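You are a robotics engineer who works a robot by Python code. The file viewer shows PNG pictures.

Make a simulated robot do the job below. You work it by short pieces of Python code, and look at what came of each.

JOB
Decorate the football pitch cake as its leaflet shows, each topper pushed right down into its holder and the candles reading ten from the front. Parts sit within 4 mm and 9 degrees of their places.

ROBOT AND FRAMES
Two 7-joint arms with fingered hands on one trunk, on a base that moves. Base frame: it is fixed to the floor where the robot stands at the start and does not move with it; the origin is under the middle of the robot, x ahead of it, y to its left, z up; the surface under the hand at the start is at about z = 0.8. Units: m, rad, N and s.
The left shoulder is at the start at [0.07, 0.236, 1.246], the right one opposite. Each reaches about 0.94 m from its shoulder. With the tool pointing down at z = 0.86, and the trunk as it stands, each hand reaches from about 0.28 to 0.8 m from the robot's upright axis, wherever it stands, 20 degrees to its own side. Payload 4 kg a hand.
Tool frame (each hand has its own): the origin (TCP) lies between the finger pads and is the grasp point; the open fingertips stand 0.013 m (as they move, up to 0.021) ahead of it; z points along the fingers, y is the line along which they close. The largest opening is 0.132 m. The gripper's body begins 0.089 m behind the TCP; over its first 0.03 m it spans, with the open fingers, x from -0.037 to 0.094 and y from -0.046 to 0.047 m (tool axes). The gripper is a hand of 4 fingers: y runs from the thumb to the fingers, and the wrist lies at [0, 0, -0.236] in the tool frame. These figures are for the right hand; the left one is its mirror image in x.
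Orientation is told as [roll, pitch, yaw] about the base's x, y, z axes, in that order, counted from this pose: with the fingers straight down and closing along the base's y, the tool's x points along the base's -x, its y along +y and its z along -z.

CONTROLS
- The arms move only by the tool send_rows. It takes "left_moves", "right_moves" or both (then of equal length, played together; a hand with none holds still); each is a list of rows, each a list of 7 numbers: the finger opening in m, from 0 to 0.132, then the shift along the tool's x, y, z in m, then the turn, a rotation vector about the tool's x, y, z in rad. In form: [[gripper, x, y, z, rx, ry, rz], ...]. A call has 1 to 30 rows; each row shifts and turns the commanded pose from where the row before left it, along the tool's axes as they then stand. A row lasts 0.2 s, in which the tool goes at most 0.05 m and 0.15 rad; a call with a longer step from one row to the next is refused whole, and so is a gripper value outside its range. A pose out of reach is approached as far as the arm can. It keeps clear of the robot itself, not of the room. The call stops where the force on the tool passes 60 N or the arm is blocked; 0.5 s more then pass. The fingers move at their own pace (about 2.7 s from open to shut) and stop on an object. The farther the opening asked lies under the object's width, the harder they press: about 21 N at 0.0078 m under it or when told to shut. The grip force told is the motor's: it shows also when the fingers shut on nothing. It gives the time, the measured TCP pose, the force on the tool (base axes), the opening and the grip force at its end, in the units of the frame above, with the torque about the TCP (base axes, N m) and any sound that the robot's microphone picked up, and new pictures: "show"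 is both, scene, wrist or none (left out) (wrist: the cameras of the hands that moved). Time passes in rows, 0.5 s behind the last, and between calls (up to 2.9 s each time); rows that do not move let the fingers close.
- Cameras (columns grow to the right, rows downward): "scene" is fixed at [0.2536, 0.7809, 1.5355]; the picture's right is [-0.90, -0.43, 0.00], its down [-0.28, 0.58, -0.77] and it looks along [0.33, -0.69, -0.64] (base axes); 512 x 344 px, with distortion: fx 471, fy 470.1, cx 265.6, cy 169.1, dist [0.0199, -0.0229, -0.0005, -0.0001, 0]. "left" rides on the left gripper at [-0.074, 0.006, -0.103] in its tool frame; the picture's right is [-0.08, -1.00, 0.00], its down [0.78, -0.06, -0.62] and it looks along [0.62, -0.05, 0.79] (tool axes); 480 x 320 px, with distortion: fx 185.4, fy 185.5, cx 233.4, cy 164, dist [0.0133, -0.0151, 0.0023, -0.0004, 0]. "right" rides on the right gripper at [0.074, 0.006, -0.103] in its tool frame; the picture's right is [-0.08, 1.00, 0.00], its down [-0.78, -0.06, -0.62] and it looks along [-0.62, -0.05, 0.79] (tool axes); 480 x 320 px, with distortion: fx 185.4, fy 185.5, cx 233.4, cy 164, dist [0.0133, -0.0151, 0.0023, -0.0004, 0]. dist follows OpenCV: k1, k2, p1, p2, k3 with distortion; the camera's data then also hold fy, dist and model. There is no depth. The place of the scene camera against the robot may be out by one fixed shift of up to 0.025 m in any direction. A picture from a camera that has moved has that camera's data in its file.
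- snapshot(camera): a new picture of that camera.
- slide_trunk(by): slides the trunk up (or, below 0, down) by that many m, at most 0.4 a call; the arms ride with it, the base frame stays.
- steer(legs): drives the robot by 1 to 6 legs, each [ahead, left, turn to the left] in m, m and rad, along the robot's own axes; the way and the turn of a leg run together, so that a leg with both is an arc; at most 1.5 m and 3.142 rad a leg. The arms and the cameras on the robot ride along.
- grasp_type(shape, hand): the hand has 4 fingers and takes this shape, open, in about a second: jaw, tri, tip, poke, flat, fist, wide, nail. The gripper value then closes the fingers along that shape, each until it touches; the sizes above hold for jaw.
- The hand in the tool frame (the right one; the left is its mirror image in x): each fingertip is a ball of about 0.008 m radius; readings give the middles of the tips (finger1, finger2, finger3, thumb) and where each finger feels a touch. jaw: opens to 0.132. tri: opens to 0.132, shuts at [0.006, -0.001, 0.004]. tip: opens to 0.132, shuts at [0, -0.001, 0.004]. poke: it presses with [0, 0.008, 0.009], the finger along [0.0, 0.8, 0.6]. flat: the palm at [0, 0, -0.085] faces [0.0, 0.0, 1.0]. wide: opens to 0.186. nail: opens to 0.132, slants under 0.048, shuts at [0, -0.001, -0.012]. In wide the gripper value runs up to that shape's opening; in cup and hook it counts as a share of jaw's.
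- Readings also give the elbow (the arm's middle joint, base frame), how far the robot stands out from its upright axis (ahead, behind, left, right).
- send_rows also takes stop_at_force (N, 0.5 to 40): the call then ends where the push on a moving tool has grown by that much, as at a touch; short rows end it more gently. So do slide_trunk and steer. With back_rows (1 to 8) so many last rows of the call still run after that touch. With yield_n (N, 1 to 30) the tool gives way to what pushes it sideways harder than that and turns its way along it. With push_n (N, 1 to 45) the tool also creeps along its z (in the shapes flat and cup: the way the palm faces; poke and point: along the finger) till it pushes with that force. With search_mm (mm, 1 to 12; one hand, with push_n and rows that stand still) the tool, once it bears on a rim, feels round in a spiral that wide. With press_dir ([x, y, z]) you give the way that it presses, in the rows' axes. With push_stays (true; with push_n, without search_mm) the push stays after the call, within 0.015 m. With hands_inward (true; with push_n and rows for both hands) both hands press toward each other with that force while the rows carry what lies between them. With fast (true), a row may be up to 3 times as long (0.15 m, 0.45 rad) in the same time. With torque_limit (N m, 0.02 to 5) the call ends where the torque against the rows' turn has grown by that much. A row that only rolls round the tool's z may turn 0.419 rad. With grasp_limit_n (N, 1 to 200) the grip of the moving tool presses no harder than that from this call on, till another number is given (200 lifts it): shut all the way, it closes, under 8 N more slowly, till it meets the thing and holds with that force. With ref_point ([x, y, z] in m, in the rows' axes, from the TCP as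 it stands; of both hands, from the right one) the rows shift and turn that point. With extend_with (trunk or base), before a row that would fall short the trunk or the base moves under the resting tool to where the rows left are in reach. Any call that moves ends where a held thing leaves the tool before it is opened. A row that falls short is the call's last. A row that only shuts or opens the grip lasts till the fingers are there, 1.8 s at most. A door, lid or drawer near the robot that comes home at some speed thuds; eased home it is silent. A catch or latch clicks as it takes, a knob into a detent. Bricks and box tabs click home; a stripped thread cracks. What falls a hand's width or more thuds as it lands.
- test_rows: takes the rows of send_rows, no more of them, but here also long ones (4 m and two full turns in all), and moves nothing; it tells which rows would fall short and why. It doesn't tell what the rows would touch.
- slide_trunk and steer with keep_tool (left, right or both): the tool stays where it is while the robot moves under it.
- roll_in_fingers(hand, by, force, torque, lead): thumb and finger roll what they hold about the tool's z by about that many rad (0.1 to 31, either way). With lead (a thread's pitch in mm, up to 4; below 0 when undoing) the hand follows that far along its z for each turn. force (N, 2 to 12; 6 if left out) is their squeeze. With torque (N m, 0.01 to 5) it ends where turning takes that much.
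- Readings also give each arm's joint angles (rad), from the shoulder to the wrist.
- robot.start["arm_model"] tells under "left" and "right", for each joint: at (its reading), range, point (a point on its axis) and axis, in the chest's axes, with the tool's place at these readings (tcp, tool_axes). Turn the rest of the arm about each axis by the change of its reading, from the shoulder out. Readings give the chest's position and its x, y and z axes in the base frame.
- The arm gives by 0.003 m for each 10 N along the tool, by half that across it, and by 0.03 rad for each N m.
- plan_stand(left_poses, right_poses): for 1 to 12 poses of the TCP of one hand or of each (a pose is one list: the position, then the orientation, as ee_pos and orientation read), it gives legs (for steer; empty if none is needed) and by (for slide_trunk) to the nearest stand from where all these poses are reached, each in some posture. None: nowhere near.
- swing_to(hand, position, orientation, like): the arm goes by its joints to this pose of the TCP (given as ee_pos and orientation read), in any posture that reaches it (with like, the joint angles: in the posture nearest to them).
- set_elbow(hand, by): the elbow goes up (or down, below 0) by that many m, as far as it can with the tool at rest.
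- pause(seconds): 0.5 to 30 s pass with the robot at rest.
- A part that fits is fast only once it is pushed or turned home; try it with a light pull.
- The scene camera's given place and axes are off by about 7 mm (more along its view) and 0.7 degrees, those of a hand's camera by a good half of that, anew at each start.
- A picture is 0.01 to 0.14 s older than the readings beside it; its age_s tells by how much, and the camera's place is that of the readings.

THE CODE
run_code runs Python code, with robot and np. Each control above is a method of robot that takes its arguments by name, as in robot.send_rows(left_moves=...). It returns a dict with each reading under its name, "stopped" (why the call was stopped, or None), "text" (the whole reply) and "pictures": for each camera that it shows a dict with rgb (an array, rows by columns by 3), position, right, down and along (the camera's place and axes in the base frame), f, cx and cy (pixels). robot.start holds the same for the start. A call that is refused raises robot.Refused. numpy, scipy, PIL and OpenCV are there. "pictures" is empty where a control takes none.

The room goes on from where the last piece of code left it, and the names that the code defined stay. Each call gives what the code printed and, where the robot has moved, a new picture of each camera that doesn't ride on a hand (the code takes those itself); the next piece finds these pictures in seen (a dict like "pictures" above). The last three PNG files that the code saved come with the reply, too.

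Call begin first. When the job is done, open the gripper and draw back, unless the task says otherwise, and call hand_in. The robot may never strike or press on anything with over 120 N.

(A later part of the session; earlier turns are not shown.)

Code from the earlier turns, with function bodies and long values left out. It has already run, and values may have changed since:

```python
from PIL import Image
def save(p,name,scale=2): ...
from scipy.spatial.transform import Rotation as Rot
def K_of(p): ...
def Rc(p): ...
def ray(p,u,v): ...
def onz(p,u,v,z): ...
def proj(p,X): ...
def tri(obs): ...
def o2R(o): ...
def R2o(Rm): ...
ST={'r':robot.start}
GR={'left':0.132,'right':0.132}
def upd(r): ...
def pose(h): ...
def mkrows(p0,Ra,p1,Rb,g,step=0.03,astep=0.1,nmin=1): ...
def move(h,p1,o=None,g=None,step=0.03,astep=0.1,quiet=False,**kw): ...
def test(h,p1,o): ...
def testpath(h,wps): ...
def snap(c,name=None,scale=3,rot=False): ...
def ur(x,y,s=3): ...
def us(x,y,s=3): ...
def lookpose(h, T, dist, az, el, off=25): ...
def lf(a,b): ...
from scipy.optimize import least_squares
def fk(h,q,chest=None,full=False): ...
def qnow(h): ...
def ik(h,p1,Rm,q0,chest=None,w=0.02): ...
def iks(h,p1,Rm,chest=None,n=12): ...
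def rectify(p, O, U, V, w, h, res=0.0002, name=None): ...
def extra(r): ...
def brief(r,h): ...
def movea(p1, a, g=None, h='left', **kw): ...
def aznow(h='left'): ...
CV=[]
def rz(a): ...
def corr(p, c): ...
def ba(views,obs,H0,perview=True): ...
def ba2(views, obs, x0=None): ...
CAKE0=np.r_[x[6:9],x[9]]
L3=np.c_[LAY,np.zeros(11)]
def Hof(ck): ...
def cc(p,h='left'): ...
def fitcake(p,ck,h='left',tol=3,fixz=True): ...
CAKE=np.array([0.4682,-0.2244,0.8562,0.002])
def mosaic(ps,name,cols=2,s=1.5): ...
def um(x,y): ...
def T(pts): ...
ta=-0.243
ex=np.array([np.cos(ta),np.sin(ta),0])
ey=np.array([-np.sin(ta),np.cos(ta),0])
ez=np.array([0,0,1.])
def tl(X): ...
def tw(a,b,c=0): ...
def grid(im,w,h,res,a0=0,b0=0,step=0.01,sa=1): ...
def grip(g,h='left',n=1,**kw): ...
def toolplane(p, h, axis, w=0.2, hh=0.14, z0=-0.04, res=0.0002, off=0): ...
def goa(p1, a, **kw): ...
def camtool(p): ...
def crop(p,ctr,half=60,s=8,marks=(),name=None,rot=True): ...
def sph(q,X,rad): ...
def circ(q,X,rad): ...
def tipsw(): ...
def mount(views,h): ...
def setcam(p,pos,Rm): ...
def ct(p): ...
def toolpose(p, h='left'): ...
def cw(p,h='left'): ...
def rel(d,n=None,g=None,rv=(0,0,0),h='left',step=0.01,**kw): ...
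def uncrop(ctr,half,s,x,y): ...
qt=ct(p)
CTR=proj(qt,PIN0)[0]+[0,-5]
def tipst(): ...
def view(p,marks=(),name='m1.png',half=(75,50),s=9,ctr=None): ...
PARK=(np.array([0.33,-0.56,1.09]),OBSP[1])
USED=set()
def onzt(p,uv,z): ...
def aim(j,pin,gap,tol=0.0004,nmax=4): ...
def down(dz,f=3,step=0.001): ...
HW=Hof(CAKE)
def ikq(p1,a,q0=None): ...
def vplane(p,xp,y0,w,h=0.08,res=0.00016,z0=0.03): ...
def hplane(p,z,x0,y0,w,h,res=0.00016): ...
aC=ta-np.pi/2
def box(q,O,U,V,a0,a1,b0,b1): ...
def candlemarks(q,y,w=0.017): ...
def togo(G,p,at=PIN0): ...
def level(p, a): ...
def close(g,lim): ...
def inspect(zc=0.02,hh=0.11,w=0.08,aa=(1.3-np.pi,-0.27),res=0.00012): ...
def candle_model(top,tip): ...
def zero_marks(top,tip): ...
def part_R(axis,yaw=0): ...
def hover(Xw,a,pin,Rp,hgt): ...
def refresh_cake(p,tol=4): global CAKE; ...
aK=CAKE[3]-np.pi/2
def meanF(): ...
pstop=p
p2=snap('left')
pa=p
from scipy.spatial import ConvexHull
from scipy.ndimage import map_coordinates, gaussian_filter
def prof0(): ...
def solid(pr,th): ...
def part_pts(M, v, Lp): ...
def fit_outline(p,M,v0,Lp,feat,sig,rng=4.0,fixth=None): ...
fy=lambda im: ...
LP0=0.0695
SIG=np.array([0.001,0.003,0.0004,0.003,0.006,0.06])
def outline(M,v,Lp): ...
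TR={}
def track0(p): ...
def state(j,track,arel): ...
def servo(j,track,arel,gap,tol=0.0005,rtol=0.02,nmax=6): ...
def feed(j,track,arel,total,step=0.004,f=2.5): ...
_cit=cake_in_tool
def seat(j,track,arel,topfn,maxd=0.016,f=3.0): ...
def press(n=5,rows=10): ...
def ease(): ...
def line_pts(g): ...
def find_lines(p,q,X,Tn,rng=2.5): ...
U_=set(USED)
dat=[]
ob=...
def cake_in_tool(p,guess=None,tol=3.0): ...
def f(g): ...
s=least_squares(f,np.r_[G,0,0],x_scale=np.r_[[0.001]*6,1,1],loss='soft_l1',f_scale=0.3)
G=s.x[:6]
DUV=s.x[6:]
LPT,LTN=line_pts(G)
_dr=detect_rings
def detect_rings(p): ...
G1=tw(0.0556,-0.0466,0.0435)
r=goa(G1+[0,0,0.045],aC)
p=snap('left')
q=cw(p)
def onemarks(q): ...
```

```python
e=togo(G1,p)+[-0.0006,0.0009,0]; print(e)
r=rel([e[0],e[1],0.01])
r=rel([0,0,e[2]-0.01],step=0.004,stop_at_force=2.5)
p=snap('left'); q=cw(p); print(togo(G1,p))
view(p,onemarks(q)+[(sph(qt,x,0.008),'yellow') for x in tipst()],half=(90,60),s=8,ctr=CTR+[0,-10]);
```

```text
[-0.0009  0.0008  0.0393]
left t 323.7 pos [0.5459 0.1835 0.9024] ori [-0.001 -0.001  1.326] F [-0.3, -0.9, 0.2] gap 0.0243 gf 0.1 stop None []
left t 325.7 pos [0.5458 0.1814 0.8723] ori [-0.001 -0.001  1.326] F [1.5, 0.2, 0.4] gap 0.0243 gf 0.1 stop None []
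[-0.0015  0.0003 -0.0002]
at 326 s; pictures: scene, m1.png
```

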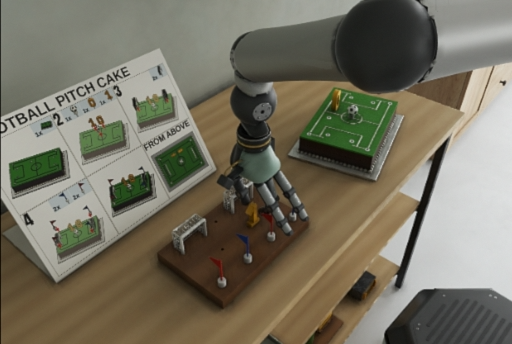

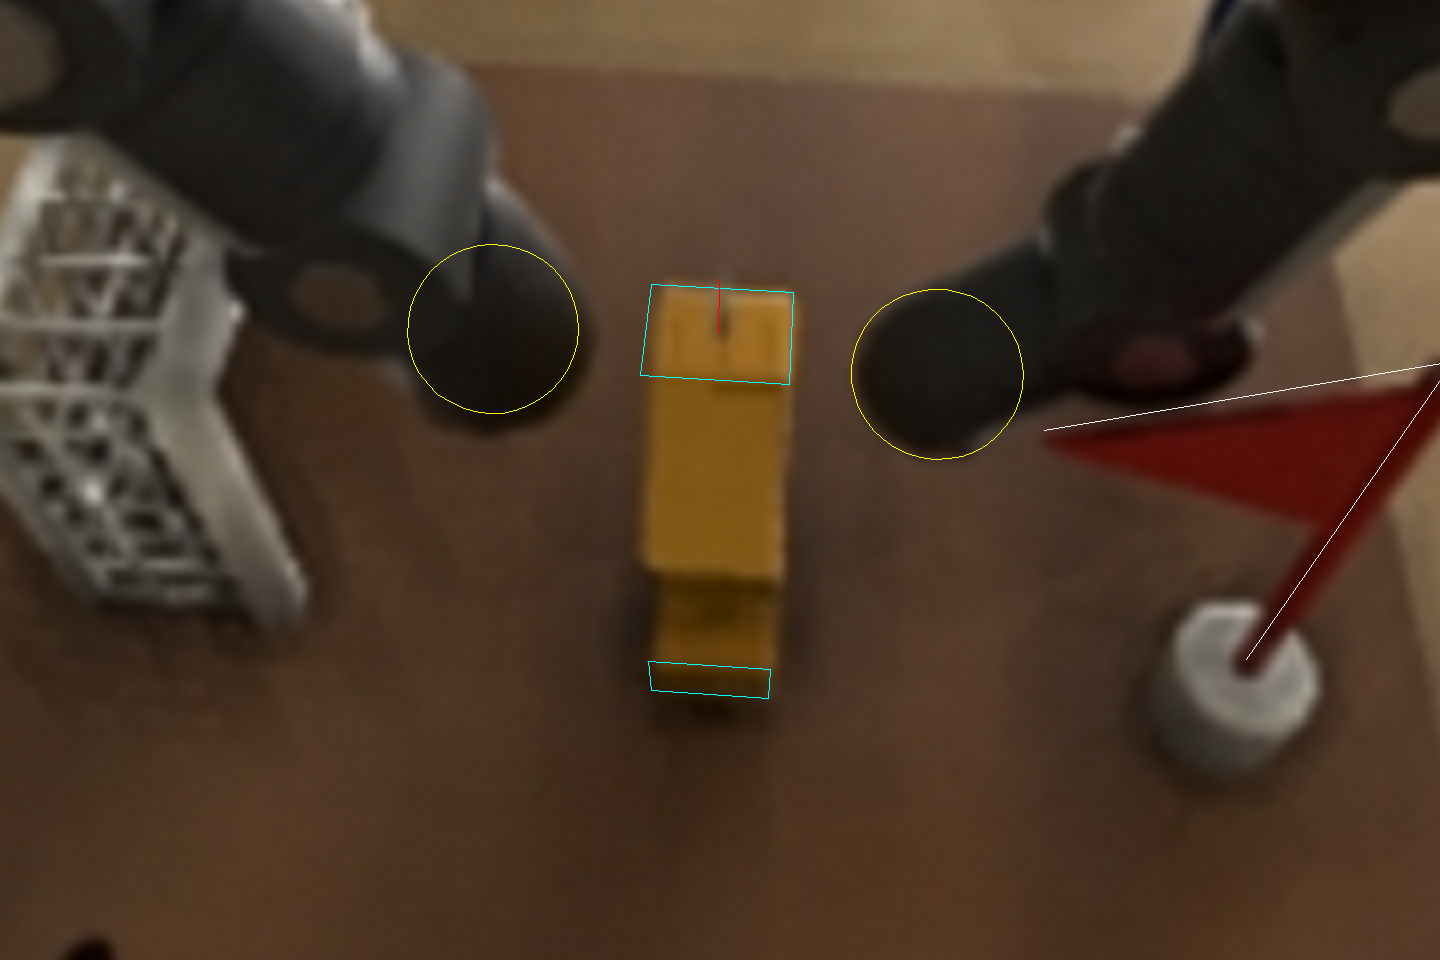

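```python
r=rel([-0.002,0.0004,0],n=2,stop_at_force=2.5)
p=snap('left'); print(togo(G1,p))
r=close(0.004,12)
pc1=snap('left'); zpick=toolpose(pc1)[0][2]
r=rel([0,0,-0.009],n=5)
r=rel([0,0,-0.025],n=5)
pc2=snap('left')
Image.fromarray(np.hstack([view(pc1,onemarks(cw(pc1))[:3],None,(45,55),8,CTR+[0,-15]),view(pc2,[],None,(45,55),8,CTR+[0,-15])])).save('m1.png')
```

```text
left t 326.7 pos [0.5458 0.1844 0.8727] ori [-0.001  0.001  1.326] F [0.1, -0.5, -0.2] gap 0.0243 gf 0.1 stop None []
[ 0.0012 -0.0001  0.0001]
['left_ee_pos: [0.5458, 0.1845, 0.8725]', 'left_orientation: [-0.001, -0.001, 1.326]', 'left_ft_force: [-0.2, -0.8, 0.4]', 'left_mean force: [-0.1, 0.03, -0.19]', 'left_wrist_torque: [0.0, 0.02, -0.02]', 'left_finger_gap: 0.0102', 'left_grip_force: 12.2', 'left_shape: tip', 'left_fingertips: [[-0.0234, 0.0818, 0.0022], [0.0004, 0.0102, 0.0054], [0.0228, 0.0765, 0.0038], [-0.0004, -0.0148, 0.0024]]', 'left_touch: [-, [0.0, 0.004, 0.0054], -, [-0.0004, -0.0081, 0.0033]]'] []
left t 330.8 pos [0.545  0.1839 0.8806] ori [-0.001 -0.001  1.326] F [-0.1, 0.3, -0.1] gap 0.0102 gf 11.9 stop None []
left t 332.3 pos [0.5467 0.1849 0.9042] ori [-0.001 -0.001  1.326] F [0.2, -0.4, 0.6] gap 0.0102 gf 11.9 stop None []
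at 332 s; pictures: scene, m1.png
```

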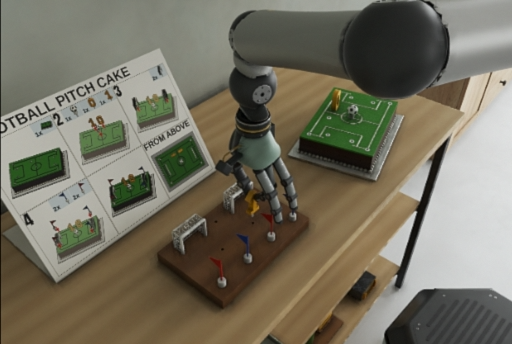

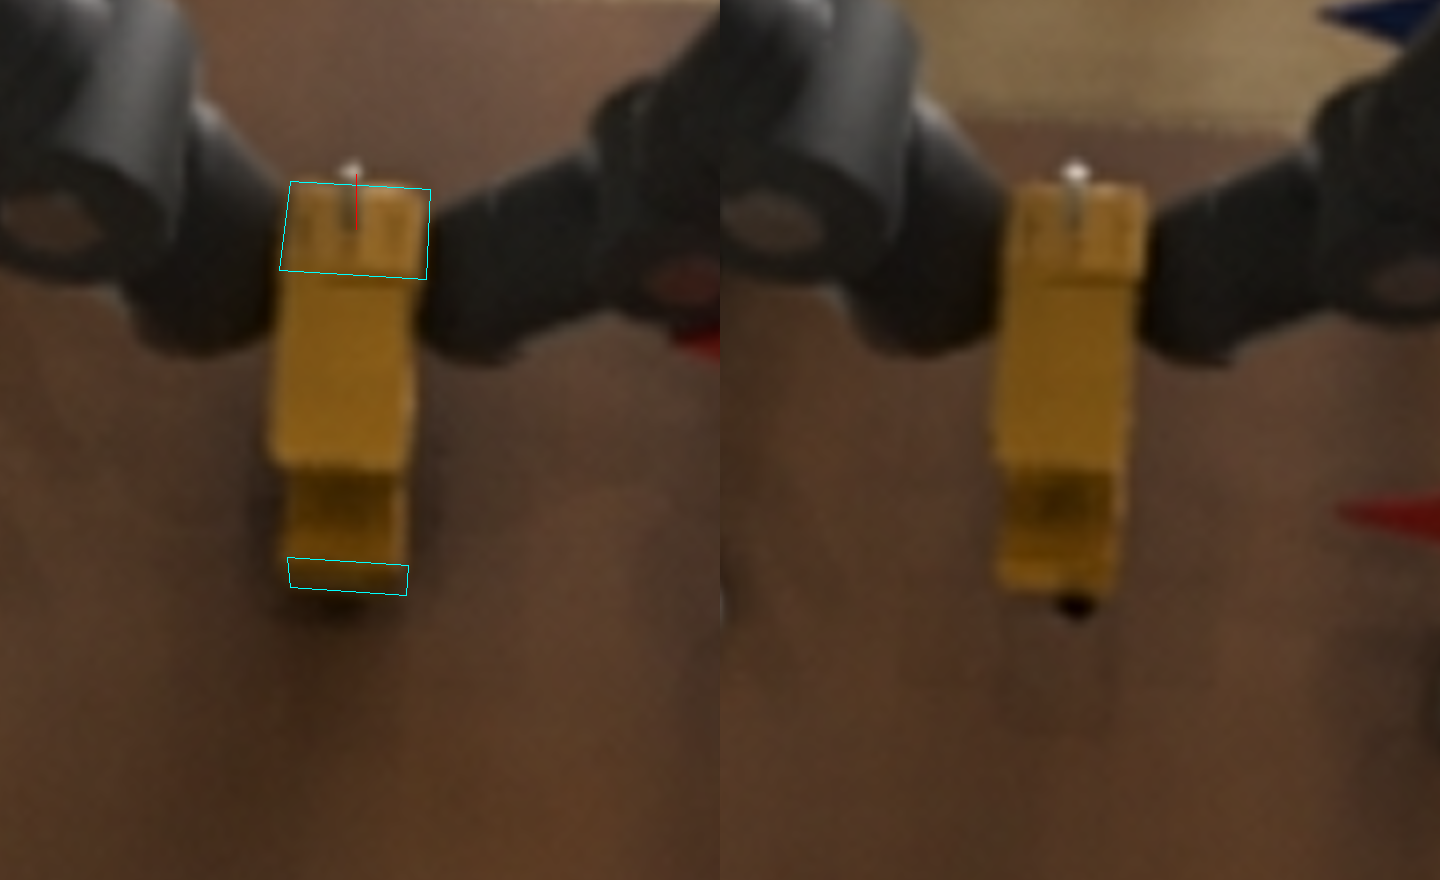

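```python
uv=uncrop(CTR+[0,-15],(45,55),8,356,604); t,Rt=toolpose(pc2); Xh=onz(cw(pc2),*uv,0.8237); print('hole',tl(Xh),Rt.T@(Xh-t),zpick,t)
r=rel([0,0,-0.08],step=0.02)
INS=inspect(0.03)
```

```text
hole [ 0.0557 -0.0441 -0.0008] [-0.0012 -0.0009  0.0817] 0.8724931046796045 [0.5457 0.1848 0.9054]
left t 333.6 pos [0.5439 0.1837 0.986 ] ori [-0.001 -0.001  1.326] F [0.1, -0.6, 0.2] gap 0.0102 gf 12.5 stop None []
at 345 s; pictures: scene, m1.png
```

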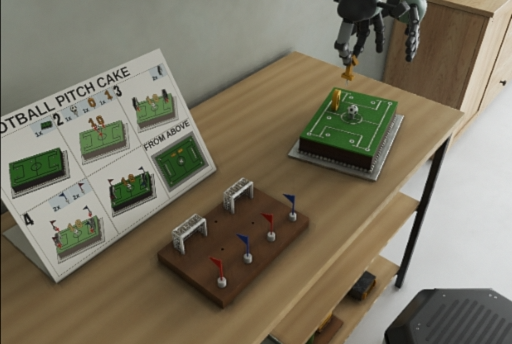

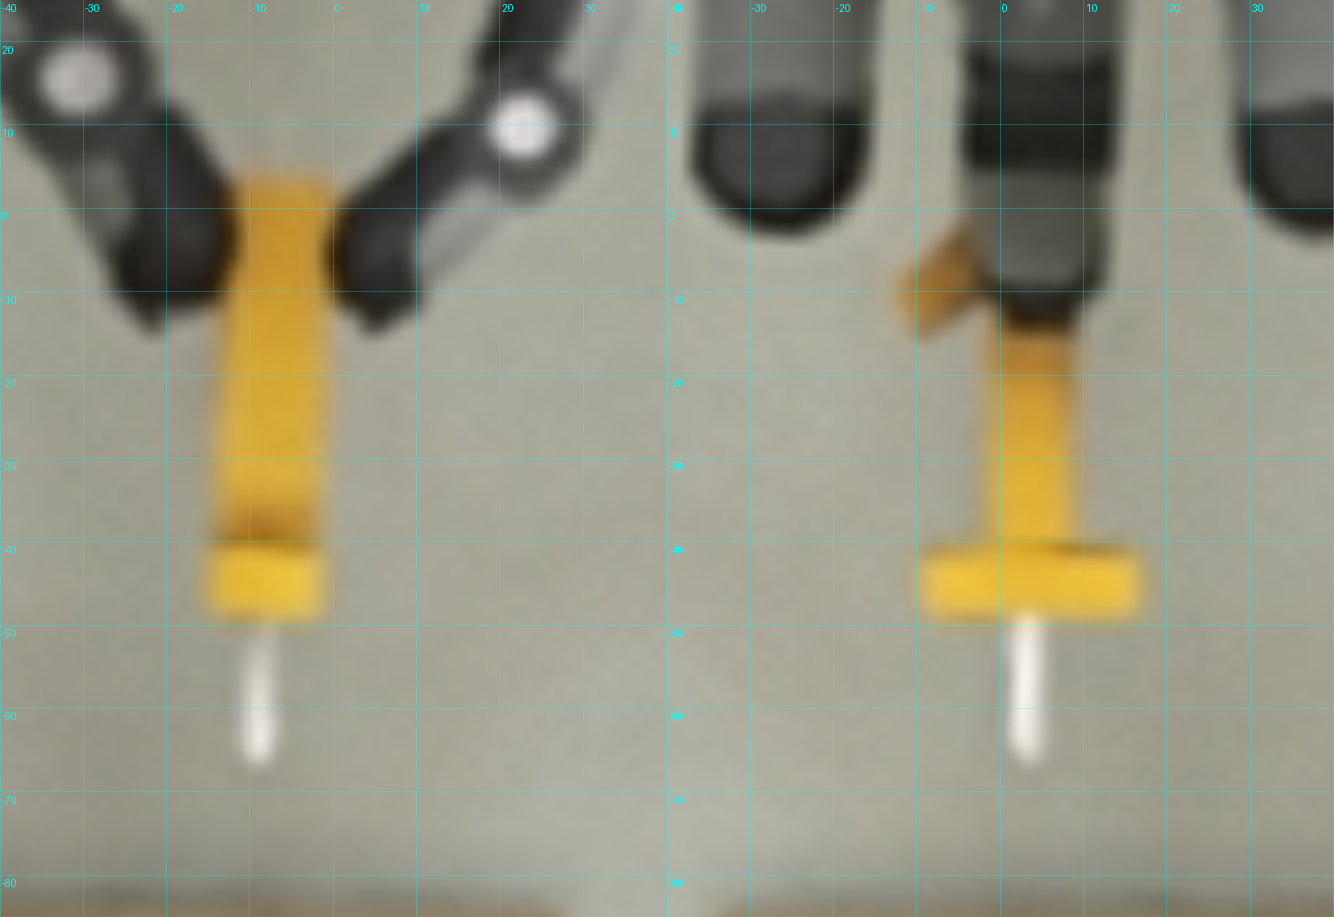

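```python
def fit_outline2(p,Ms,v0,Lp,feats,sig,rng=4.0,vinit=None,gmin=5,skip=None):
    M=np.vstack(Ms); idx=np.split(np.arange(len(M)),np.cumsum([len(m) for m in Ms])[:-1])
    F=[None if ft is None else gaussian_filter(ft(p['rgb'].astype(float)),0.5) for ft in feats]; v=np.array(v0 if vinit is None else vinit,float)
    for it in range(4):
        uv=proj(qt,part_pts(M,v,Lp)[0]); hulls=[ConvexHull(uv[i]) for i in idx]; S_=[]
        for k,(hl,ii) in enumerate(zip(hulls,idx)):
            if F[k] is None: continue
            hv=ii[hl.vertices]; acc=0.7
            for a,b in zip(hv,np.roll(hv,-1)):
                L_=np.linalg.norm(uv[b]-uv[a]); n=np.array([uv[b,1]-uv[a,1],uv[a,0]-uv[b,0]])/max(L_,1e-9)
                ss=np.arange(acc,L_,1.3); acc=(ss[-1]+1.3-L_) if len(ss) else acc-L_
                for s in ss/L_:
                    c=uv[a]*(1-s)+uv[b]*s
                    if any(kk!=k and ((h.equations[:,:2]@(c+n*0.8)+h.equations[:,2])<0.3).all() for kk,h in enumerate(hulls)): continue
                    if skip is not None and skip(c): continue
                    ts=np.arange(-rng,rng+.01,0.1) if it<2 else np.arange(-2,2.01,0.1)
                    pts=c+np.outer(ts,n); g=-np.gradient(map_coordinates(F[k],[pts[:,1],pts[:,0]],order=3,prefilter=False),0.1); i=g.argmax()
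                    if g[i]>gmin and 0<i<len(ts)-1: S_.append((a,b,s,n,pts[i]))
        A=np.array([s[0] for s in S_]);B=np.array([s[1] for s in S_]);W=np.array([s[2] for s in S_])[:,None];N=np.array([s[3] for s in S_]);E=np.array([s[4] for s in S_])
        def res(x):
            u=proj(qt,part_pts(M,x[:6],Lp)[0]); return np.r_[((((u[A]*(1-W)+u[B]*W)-E)*N).sum(1)+x[6])/0.4,(x[:6]-v0)/sig,x[6]/0.3]
        s=least_squares(res,np.r_[v,0],x_scale=np.r_[[0.001]*5,0.02,0.3],loss='soft_l1'); v=s.x[:6]
    return v,E,np.std(s.fun[:len(E)])*0.4,s.x[6]
def outline2(Ms,v,Lp):
    m=[]
    for M in Ms: m+=outline(M,v,Lp)[:1]
    return m+outline(Ms[0],v,Lp)[1:]
M1=[solid([(-0.005,0),(0.005,0),(0.005,0.044),(-0.005,0.044)],0.0125),solid([(-0.005,0.0),(-0.0163,0.0125),(-0.0122,0.0185),(-0.003,0.0105)],0.0125),solid([(-0.013,0.0435),(0.013,0.0435),(0.013,0.052),(-0.013,0.052)],0.0125)]
V1=np.array([-0.0009,-0.0018,-0.003,-0.0014,-0.004,0])
def track1(p):
    v,E,e,b=fit_outline2(p,M1,V1,LP0,[fy]*3,SIG); TR['raw']=v.copy(); v[0]=V1[0]+0.3*(v[0]-V1[0]); X,tip,Rp=part_pts(M1[0],v,LP0); TR['v']=v; TR['marks']=outline2(M1,v,LP0)
    return tip,Rp
tip,Rp=track1(INS[1][2]); print(TR['raw']*1000); im0=view(INS[1][2],TR['marks'],None,(30,50),10,CTR+[0,-15])
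move('right',*PARK,quiet=True)
r=goa([0.5,-0.17,1.03],aK)
r=hover(HW[1],aK,tip,Rp,0.035)
p,s=state(1,track1,-np.pi/2); print(TR['raw']*1000)
Image.fromarray(np.hstack([im0,view(p,TR['marks']+[(circ(qt,TR['hole'],0.0055),'magenta')],None,(40,50),10,CTR+[0,-15])])).save('m1.png')
```

```text
[ -0.8287  -0.5608  -2.8643   0.5469  -4.3994 -10.3115]
left t 353.8 pos [ 0.5183 -0.2027  0.9591] ori [ 0.051 -0.024  1.559] F [-0.7, -0.1, 0.3] gap 0.0095 gf 12.0 stop None []
holes [1, 3, 4, 6, 8] lines 134 rms 0.14 dv [-0.2  0.1 -0.4]  tip [ 0.7 -4.5 66.6] height 35.5 lateral [-1.68 -0.48] rot err [-0.005  0.002 -0.019]
[-0.8319 -0.6392 -2.7918  0.713  -4.5221  4.8939]
at 354 s; pictures: scene, m1.png
```

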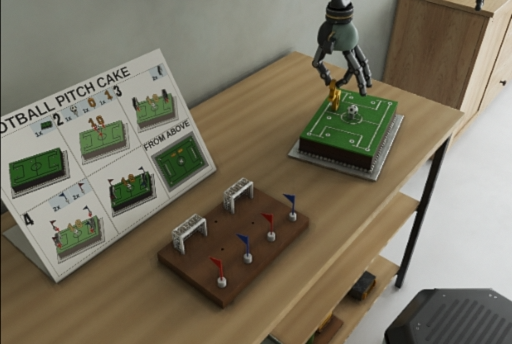

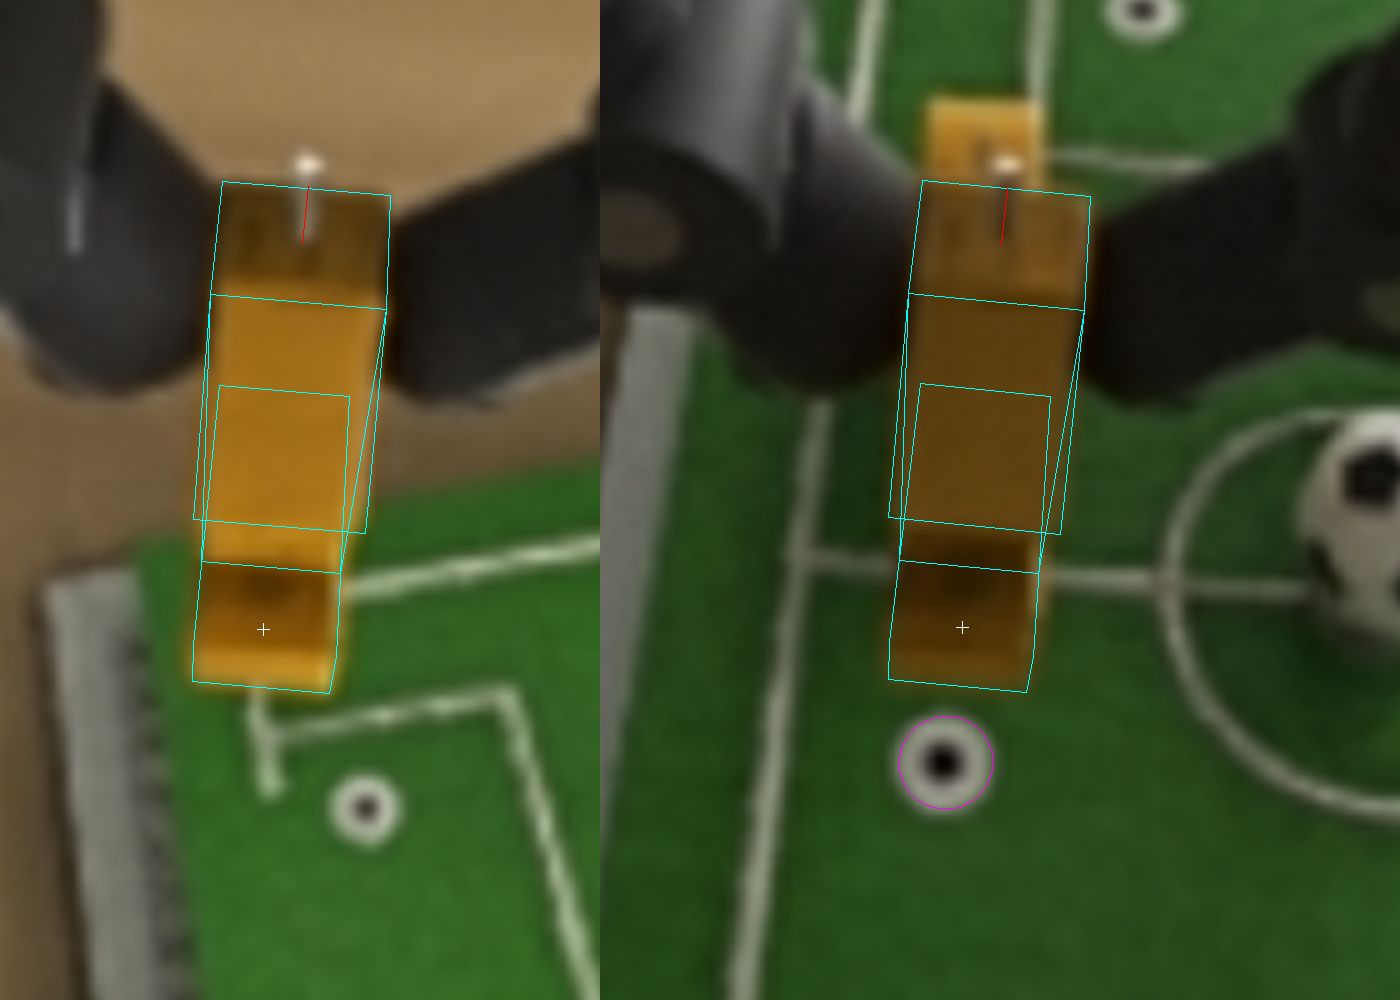

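```python
def track1(p):
    v,E,e,b=fit_outline2(p,M1,V1,LP0,[fy]*3,SIG); TR['raw']=v.copy(); v[0]=V1[0]+0.3*(v[0]-V1[0]); v[3]-=0.0012; X,tip,Rp=part_pts(M1[0],v,LP0); TR['v']=v; TR['marks']=outline2(M1,v,LP0)
    return tip,Rp
p,ok=servo(1,track1,-np.pi/2,0.012); print(ok)
p,ok=servo(1,track1,-np.pi/2,0.004); print(ok)
if ok: p=feed(1,track1,-np.pi/2,0.012)
view(p,TR['marks']+[(circ(qt,TR['hole'],0.0055),'magenta')],'m1.png',(60,50),9,CTR+[0,-20]);
```

```text
holes [1, 3, 4, 6, 8, 10] lines 135 rms 0.14 dv [-0.2  0.1 -0.4]  tip [-0.5 -4.4 66.6] height 35.5 lateral [-0.42 -0.57] rot err [-0.004  0.02  -0.025]
holes [3, 4, 6, 8, 10] lines 125 rms 0.15 dv [-1.  -0.2 -0.3]  tip [-0.4 -4.4 66.8] height 11.4 lateral [2.15 0.15] rot err [ 0.01  -0.005  0.01 ]
holes [3, 4, 6, 10] lines 124 rms 0.14 dv [-0.2  0.  -0.7]  tip [-0.3 -4.4 66.6] height 12.2 lateral [-1.63 -0.2 ] rot err [ 0.004 -0.006  0.   ]
holes [3, 4, 6, 8, 10] lines 124 rms 0.15 dv [-0.5 -0.2 -0.3]  tip [-1.  -4.4 66.8] height 11.8 lateral [ 0.32 -0.1 ] rot err [0.01  0.005 0.02 ]
True
holes [3, 4, 6, 8] lines 126 rms 0.15 dv [-0.6 -0.2 -0.4]  tip [-1.  -4.5 66.8] height 11.8 lateral [ 0.26 -0.03] rot err [0.008 0.005 0.012]
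holes [3, 4, 6, 8, 10] lines 117 rms 0.15 dv [ 0.  -0.4 -0.4]  tip [-0.4 -4.6 66.6] height 4.7 lateral [-0.7   0.56] rot err [ 0.002 -0.006  0.006]
holes [3, 4, 6, 10] lines 115 rms 0.14 dv [-0.3  0.2 -0.3]  tip [-0.6 -4.7 66.7] height 3.5 lateral [0.48 0.39] rot err [ 0.003 -0.001  0.015]
holes [3, 4, 6, 10] lines 119 rms 0.15 dv [ 0.6 -0.4 -0.2]  tip [-0.5 -4.6 66.5] height 4.4 lateral [ 0.16 -0.13] rot err [-0.    -0.003 -0.001]
True
holes [3, 4, 6, 10] lines 119 rms 0.15 dv [ 0.6 -0.4 -0.2]  tip [-0.6 -4.6 66.6] height 4.3 lateral [ 0.32 -0.16] rot err [ 0.002 -0.     0.003]
  z 0.9227 F [-0.34  0.06 -0.09] gap 0.0095  []
holes [3, 4, 6, 10] lines 114 rms 0.13 dv [0.5 1.  0.3]  tip [-0.8 -4.6 66.7] height -0.0 lateral [ 0.71 -0.15] rot err [0.005 0.002 0.008]
  z 0.9199 F [ 0.23 -0.27  0.14] gap 0.0093  []
holes [3, 6, 10] lines 108 rms 0.13 dv [-0.1 -0.3 -0.6]  tip [-0.8 -4.6 66.7] height -3.8 lateral [ 0.7  -0.25] rot err [0.006 0.002 0.009]
  z 0.9158 F [ 0.16 -0.37 -0.23] gap 0.0093  []
holes [3, 4, 6, 10] lines 103 rms 0.15 dv [ 0.3 -0.1 -0.8]  tip [-0.6 -4.7 66.7] height -7.9 lateral [0.36 0.22] rot err [ 0.003 -0.001  0.012]
at 364 s; pictures: scene, m1.png
```

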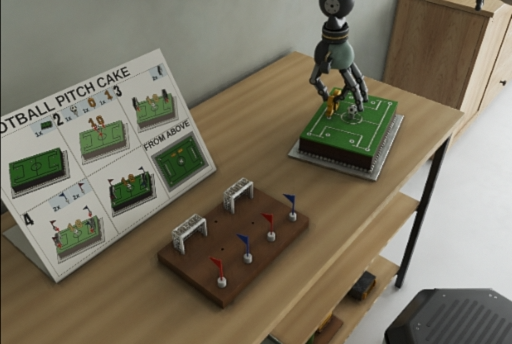

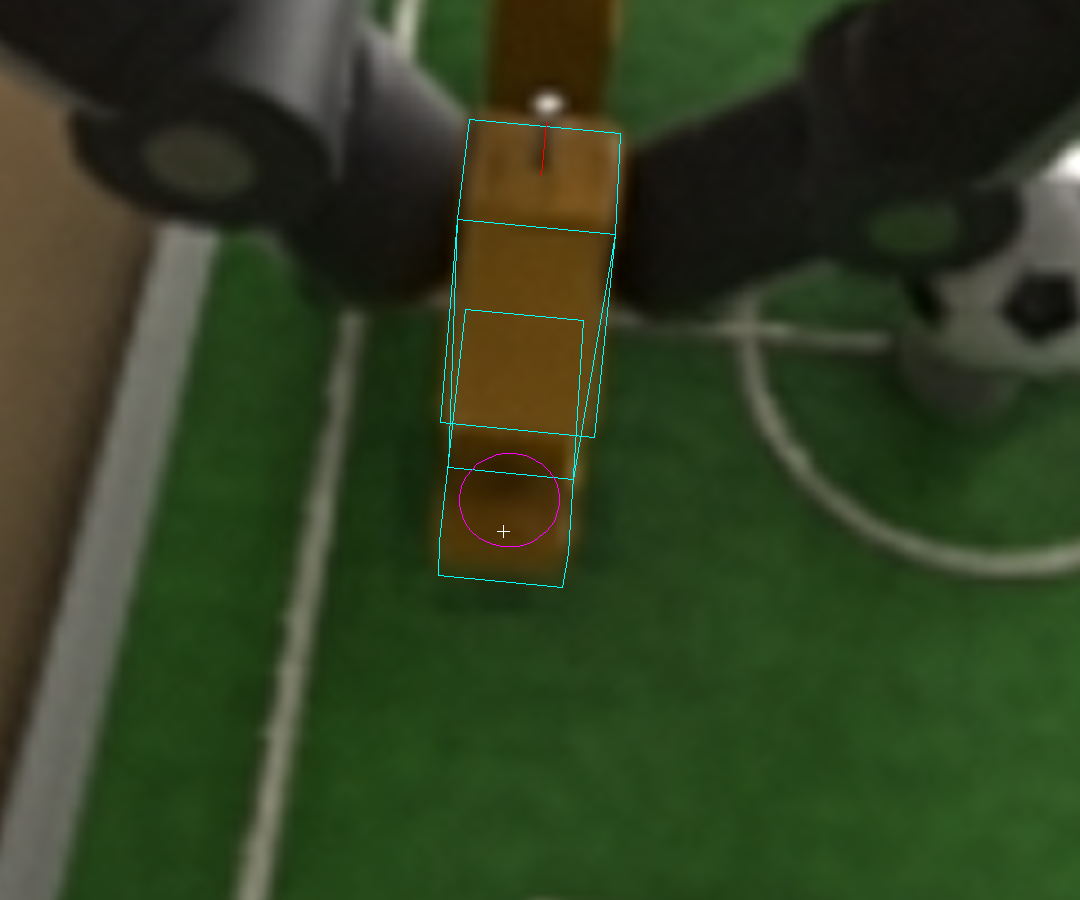

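```python
p=seat(1,track1,-np.pi/2,lambda:TR['v'][:3])
p,s=state(1,track1,-np.pi/2)
if s[2]<-0.0165:
    press(5); p,s=state(1,track1,-np.pi/2); ease()
    r=grip(0.026,n=3); brief(r,'left')
    p,s=state(1,track1,-np.pi/2)
    r=rel([0,0,-0.05],step=0.01)
    USED.add(1)
p=snap('left','left.png',3,True)
```

```text
holes [3, 4, 6, 10] lines 103 rms 0.16 dv [ 0.3 -0.1 -0.8]  tip [-0.6 -4.6 66.6] height -7.8 lateral [0.33 0.12] rot err [ 0.003 -0.001  0.005]
    top off [0.35 0.35]
  z 0.9127 F [ 0.2  -0.11 -0.07] gap 0.0093  []
holes [3, 6, 10] lines 104 rms 0.13 dv [ 0.1 -0.1 -0.4]  tip [-0.5 -4.6 66.6] height -11.0 lateral [0.04 0.11] rot err [ 0.003 -0.002  0.005]
    top off [0.16 0.28]
  z 0.91 F [ 0.1  -0.15  0.14] gap 0.0093  []
holes [3, 6] lines 103 rms 0.15 dv [ 0.   0.4 -0.4]  tip [-0.  -4.6 66.6] height -13.7 lateral [-0.99 -0.31] rot err [ 0.002 -0.01   0.001]
    top off [-0.32 -0.19]
  z 0.9062 F [0.24 0.16 0.  ] gap 0.0093  []
holes [3, 6, 10] lines 101 rms 0.16 dv [ 0.1  0.2 -0.4]  tip [-0.2 -4.5 66.7] height -16.9 lateral [-0.53 -0.12] rot err [ 0.002 -0.008 -0.001]
    top off [0.05 0.04]
  z 0.9026 F [-0.09 -0.15  0.59] gap 0.0093  []
holes [3, 6, 10] lines 99 rms 0.15 dv [0.9 0.4 0.4]  tip [ 0.5 -4.7 66.6] height -19.6 lateral [-1.04  0.4 ] rot err [ 0.001 -0.017  0.002]
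    top off [0.15 0.48]
  z 0.9028 F [-0.29 -0.03  1.52] gap 0.01 STOP []
holes [6, 10] lines 97 rms 0.17 dv [-0.1 -0.   0.5]  tip [ 0.1 -4.6 66.8] height -20.0 lateral [-1.28  0.24] rot err [ 0.004 -0.012  0.015]
    top off [-0.52  0.53]
holes [3, 6, 10] lines 98 rms 0.18 dv [-0.1 -0.   0.5]  tip [-0.  -4.6 66.8] height -19.9 lateral [-1.2   0.24] rot err [ 0.005 -0.01   0.018]
press: dz -0.2 [0.4, -0.06, 4.26] 0.01 []
holes [3, 6, 10] lines 99 rms 0.17 dv [ 0.8 -0.4  0.3]  tip [ 0.8 -4.2 66.7] height -20.3 lateral [-1.96 -0.23] rot err [ 0.008 -0.022  0.013]
ease [ 0.35 -0.57  4.87]
ease [-0.42  0.05  2.69]
ease [-0.13 -0.98  2.41]
left t 379.6 pos [ 0.5214 -0.2025  0.9025] ori [ 0.058 -0.002  1.584] F [-0.1, -0.5, 0.1] gap 0.0254 gf 0.1 stop None []
holes [6, 10] lines 115 rms 0.16 dv [ 0.8 -0.4 -0.3]  tip [ 0.9 -4.1 66.5] height -20.8 lateral [-1.82  0.21] rot err [ 0.005 -0.021  0.028]
left t 381.0 pos [ 0.523  -0.2004  0.9537] ori [ 0.058 -0.002  1.584] F [-0.1, 0.0, 0.3] gap 0.0254 gf 0.0 stop None []
at 381 s; pictures: scene, left.png
```

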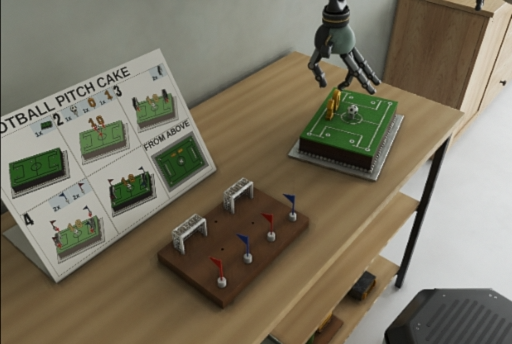

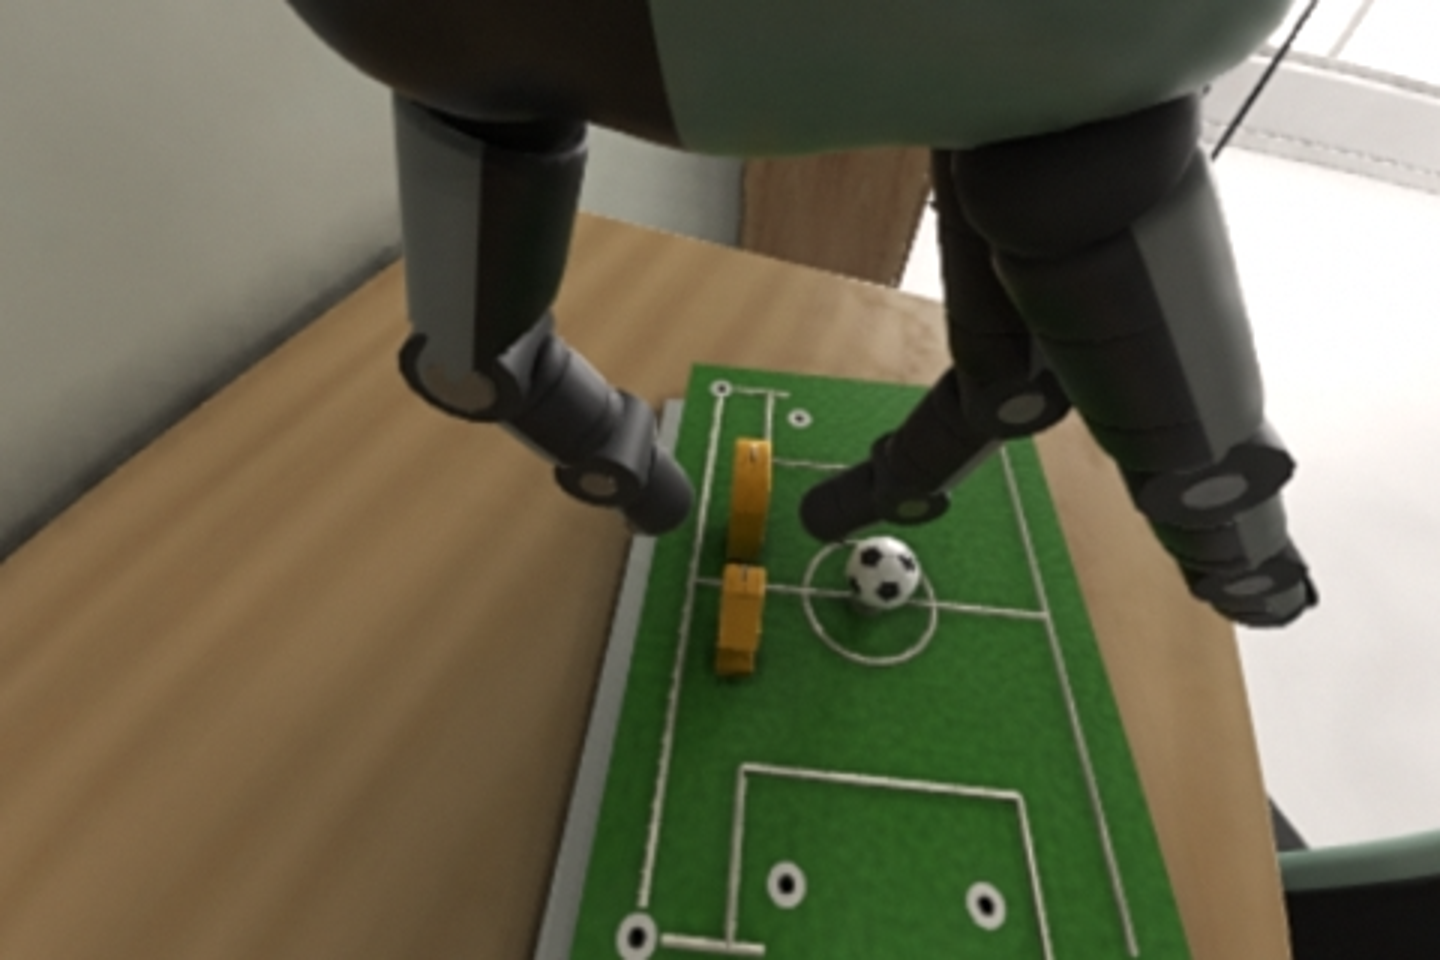

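```python
r=rel([0,0,-0.05],step=0.02)
ikq(np.array([0.468,-0.117,0.89]),np.pi/2)
GG=tw(0.1165,-0.07,0.029)
r=goa([0.52,0.0,1.0],-0.8); r=grip(0.08,n=2); r=goa(GG+[0,0,0.1],ta);  r=goa(GG+[0,0,0.05],ta); brief(r,'left')
p=snap('left'); q=cw(p)
GH=0.0415; GD=0.022
def goalmarks(q,O,U,V,W):
    # O: middle between post feet, U: to the back, V: along the bar, W: up
    P_=lambda a,b,c:O+U*a+V*b+W*c
    return [(proj(q,np.array([P_(0,-.03,0),P_(0,-.03,GH),P_(0,.03,GH),P_(0,.03,0)])),'cyan'),(proj(q,np.array([P_(0,-.03,GH),P_(GD,-.03,GH),P_(GD,.03,GH),P_(0,.03,GH)])),'magenta')]
view(p,goalmarks(q,tw(0.1055,-0.07,0),ex,ey,ez)+[(sph(qt,x,0.008),'yellow') for x in tipst()],half=(90,60),s=8,ctr=CTR+[0,-10]);
```

```text
left t 381.9 pos [ 0.525  -0.1995  1.0029] ori [ 0.058 -0.002  1.584] F [0.2, 0.9, 0.2] gap 0.0254 gf 0.1 stop None []
   [ 1.33  0.71 -1.57  1.82 -1.47 -0.21  3.  ] 0.0006
   [ 1.5   0.7  -1.8   1.85 -1.32 -0.13  3.04] 0.0000
   [ 1.71  0.63 -2.1   1.88 -1.11 -0.02  3.11] 0.0000
   [ 1.9   0.51 -2.4   1.9  -0.86  0.08  3.21] 0.0000
left t 388.8 pos [0.6002 0.1454 0.9022] ori [-0.003 -0.002  2.899] F [-1.0, -0.3, 1.0] gap 0.0798 gf 0.0 stop None []
at 389 s; pictures: scene, m1.png
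```

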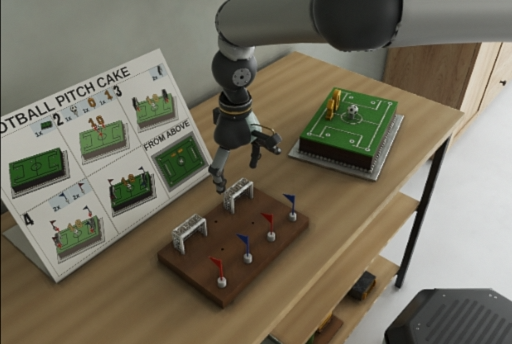

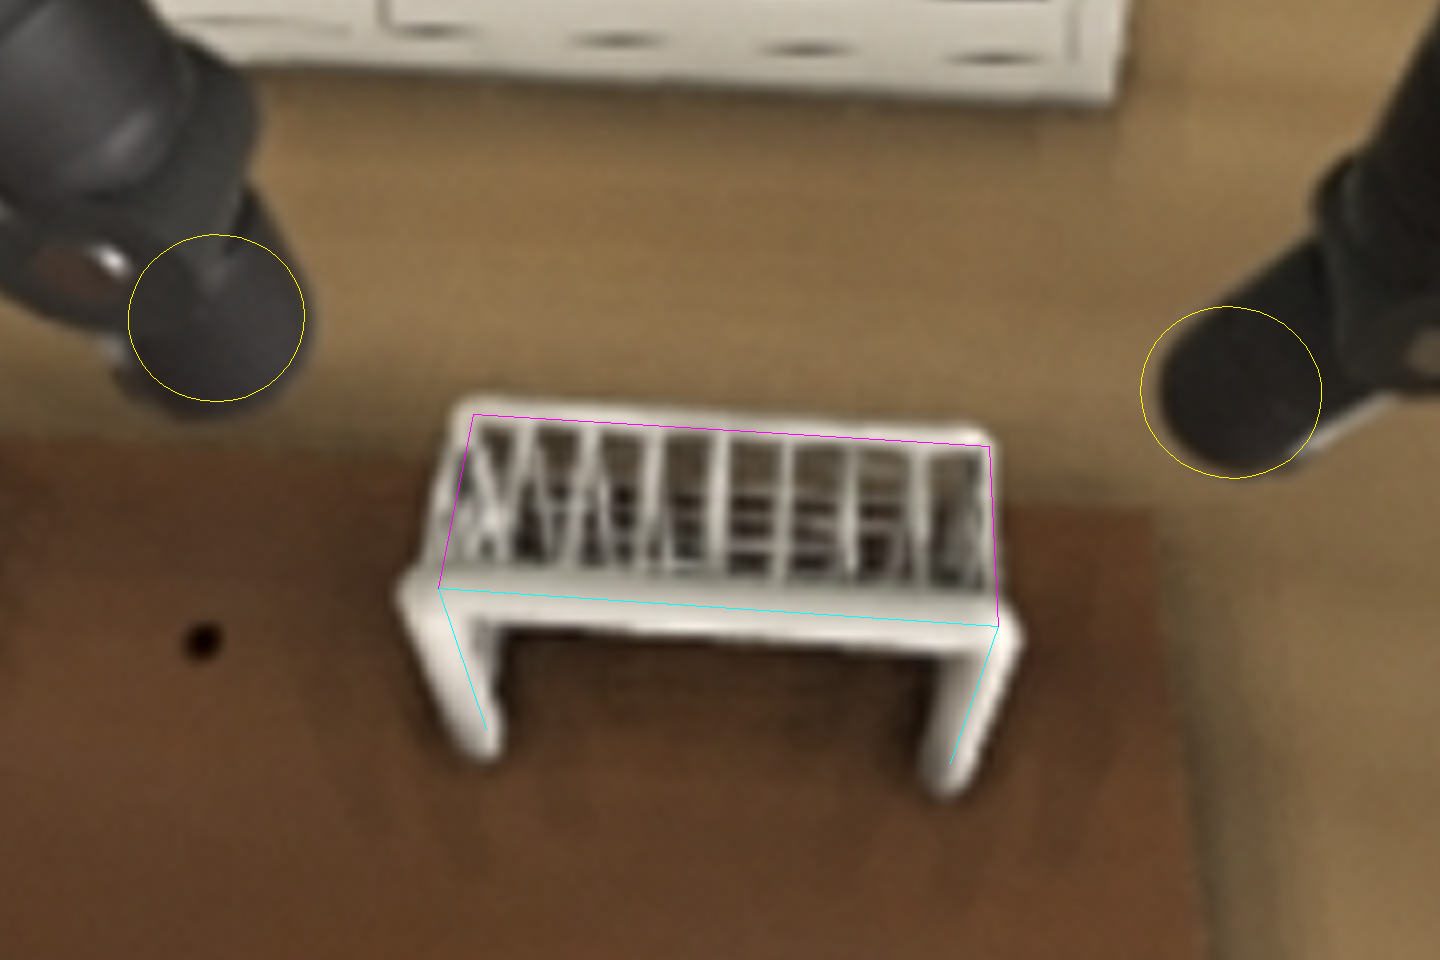

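```python
e=togo(GG,p)+[-0.0003,-0.0008,0]; print(e)
r=rel([e[0],e[1],0.012])
r=rel([0,0,e[2]-0.012],step=0.004,stop_at_force=2.5)
p=snap('left'); q=cw(p); print(togo(GG,p))
view(p,goalmarks(q,tw(0.1055,-0.07,0),ex,ey,ez)+[(sph(qt,x,0.008),'yellow') for x in tipst()],half=(90,60),s=8,ctr=CTR+[0,-10]);
```

```text
[-0.0002 -0.0002  0.0443]
left t 389.5 pos [0.6002 0.1448 0.8916] ori [-0.003  0.     2.899] F [0.2, 0.0, -0.3] gap 0.0798 gf 0.0 stop None []
left t 391.7 pos [0.6008 0.1454 0.8566] ori [-0.003  0.     2.899] F [0.7, -0.2, -0.3] gap 0.0798 gf 0.0 stop None []
[-0.0008  0.0005 -0.0006]
at 392 s; pictures: scene, m1.png
```

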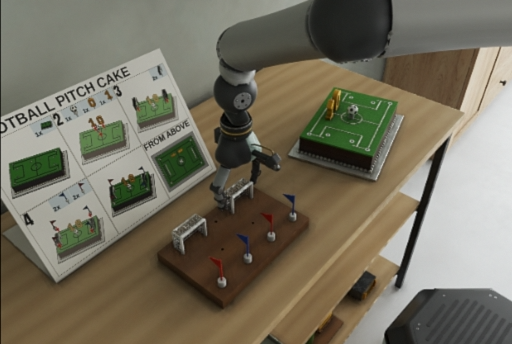

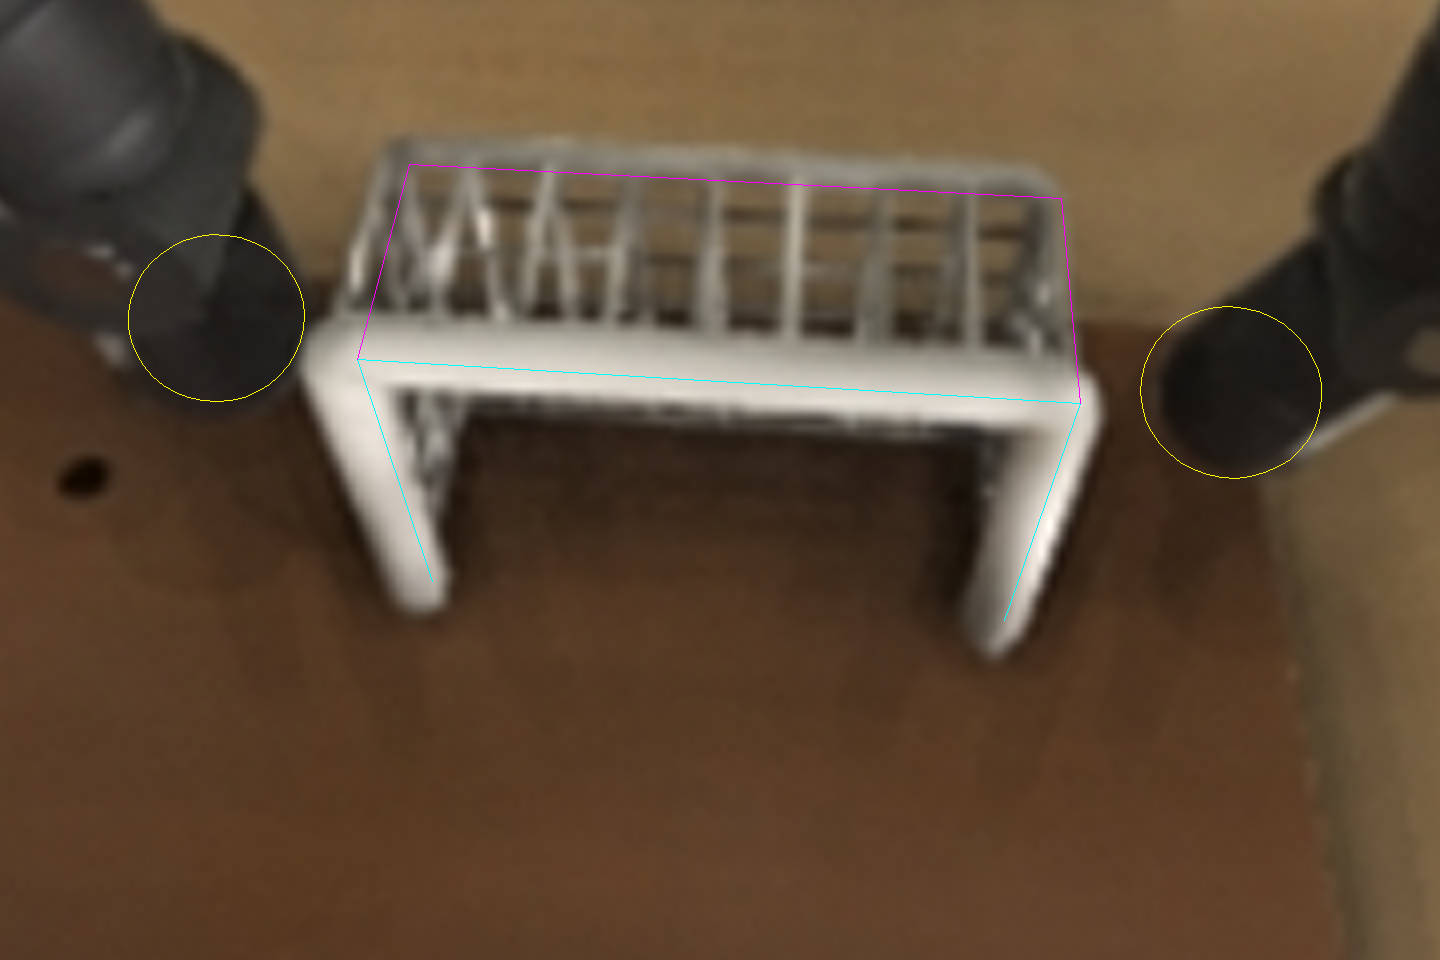

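```python
r=rel([0,-0.0008,0],n=1,stop_at_force=2.5)
r=close(0.052,5)
p=snap('left'); q=cw(p)
view(p,goalmarks(q,tw(0.1055,-0.069,0),ex,ey,ez)+[(sph(qt,x,0.008),'yellow') for x in tipst()],half=(90,60),s=8,ctr=CTR+[0,-10]);
```

```text
left t 392.2 pos [0.6004 0.1462 0.8589] ori [-0.003  0.     2.899] F [-0.6, -0.4, 0.7] gap 0.0798 gf 0.0 stop None []
['left_ee_pos: [0.6004, 0.1462, 0.8588]', 'left_orientation: [-0.003, 0.0, 2.899]', 'left_ft_force: [-0.6, -0.2, -0.4]', 'left_mean force: [-0.07, 0.28, -0.09]', 'left_wrist_torque: [0.0, 0.02, 0.03]', 'left_finger_gap: 0.0616', 'left_grip_force: 5.3', 'left_shape: tip', 'left_fingertips: [[-0.023, 0.0894, -0.0022], [-0.0003, 0.0392, 0.0049], [0.0232, 0.0864, 0.0003], [0.0003, -0.0411, 0.0042]]', 'left_touch: [-, [0.0001, 0.0327, 0.0047], -, [0.0002, -0.033, 0.0038]]'] []
at 394 s; pictures: scene, m1.png
```

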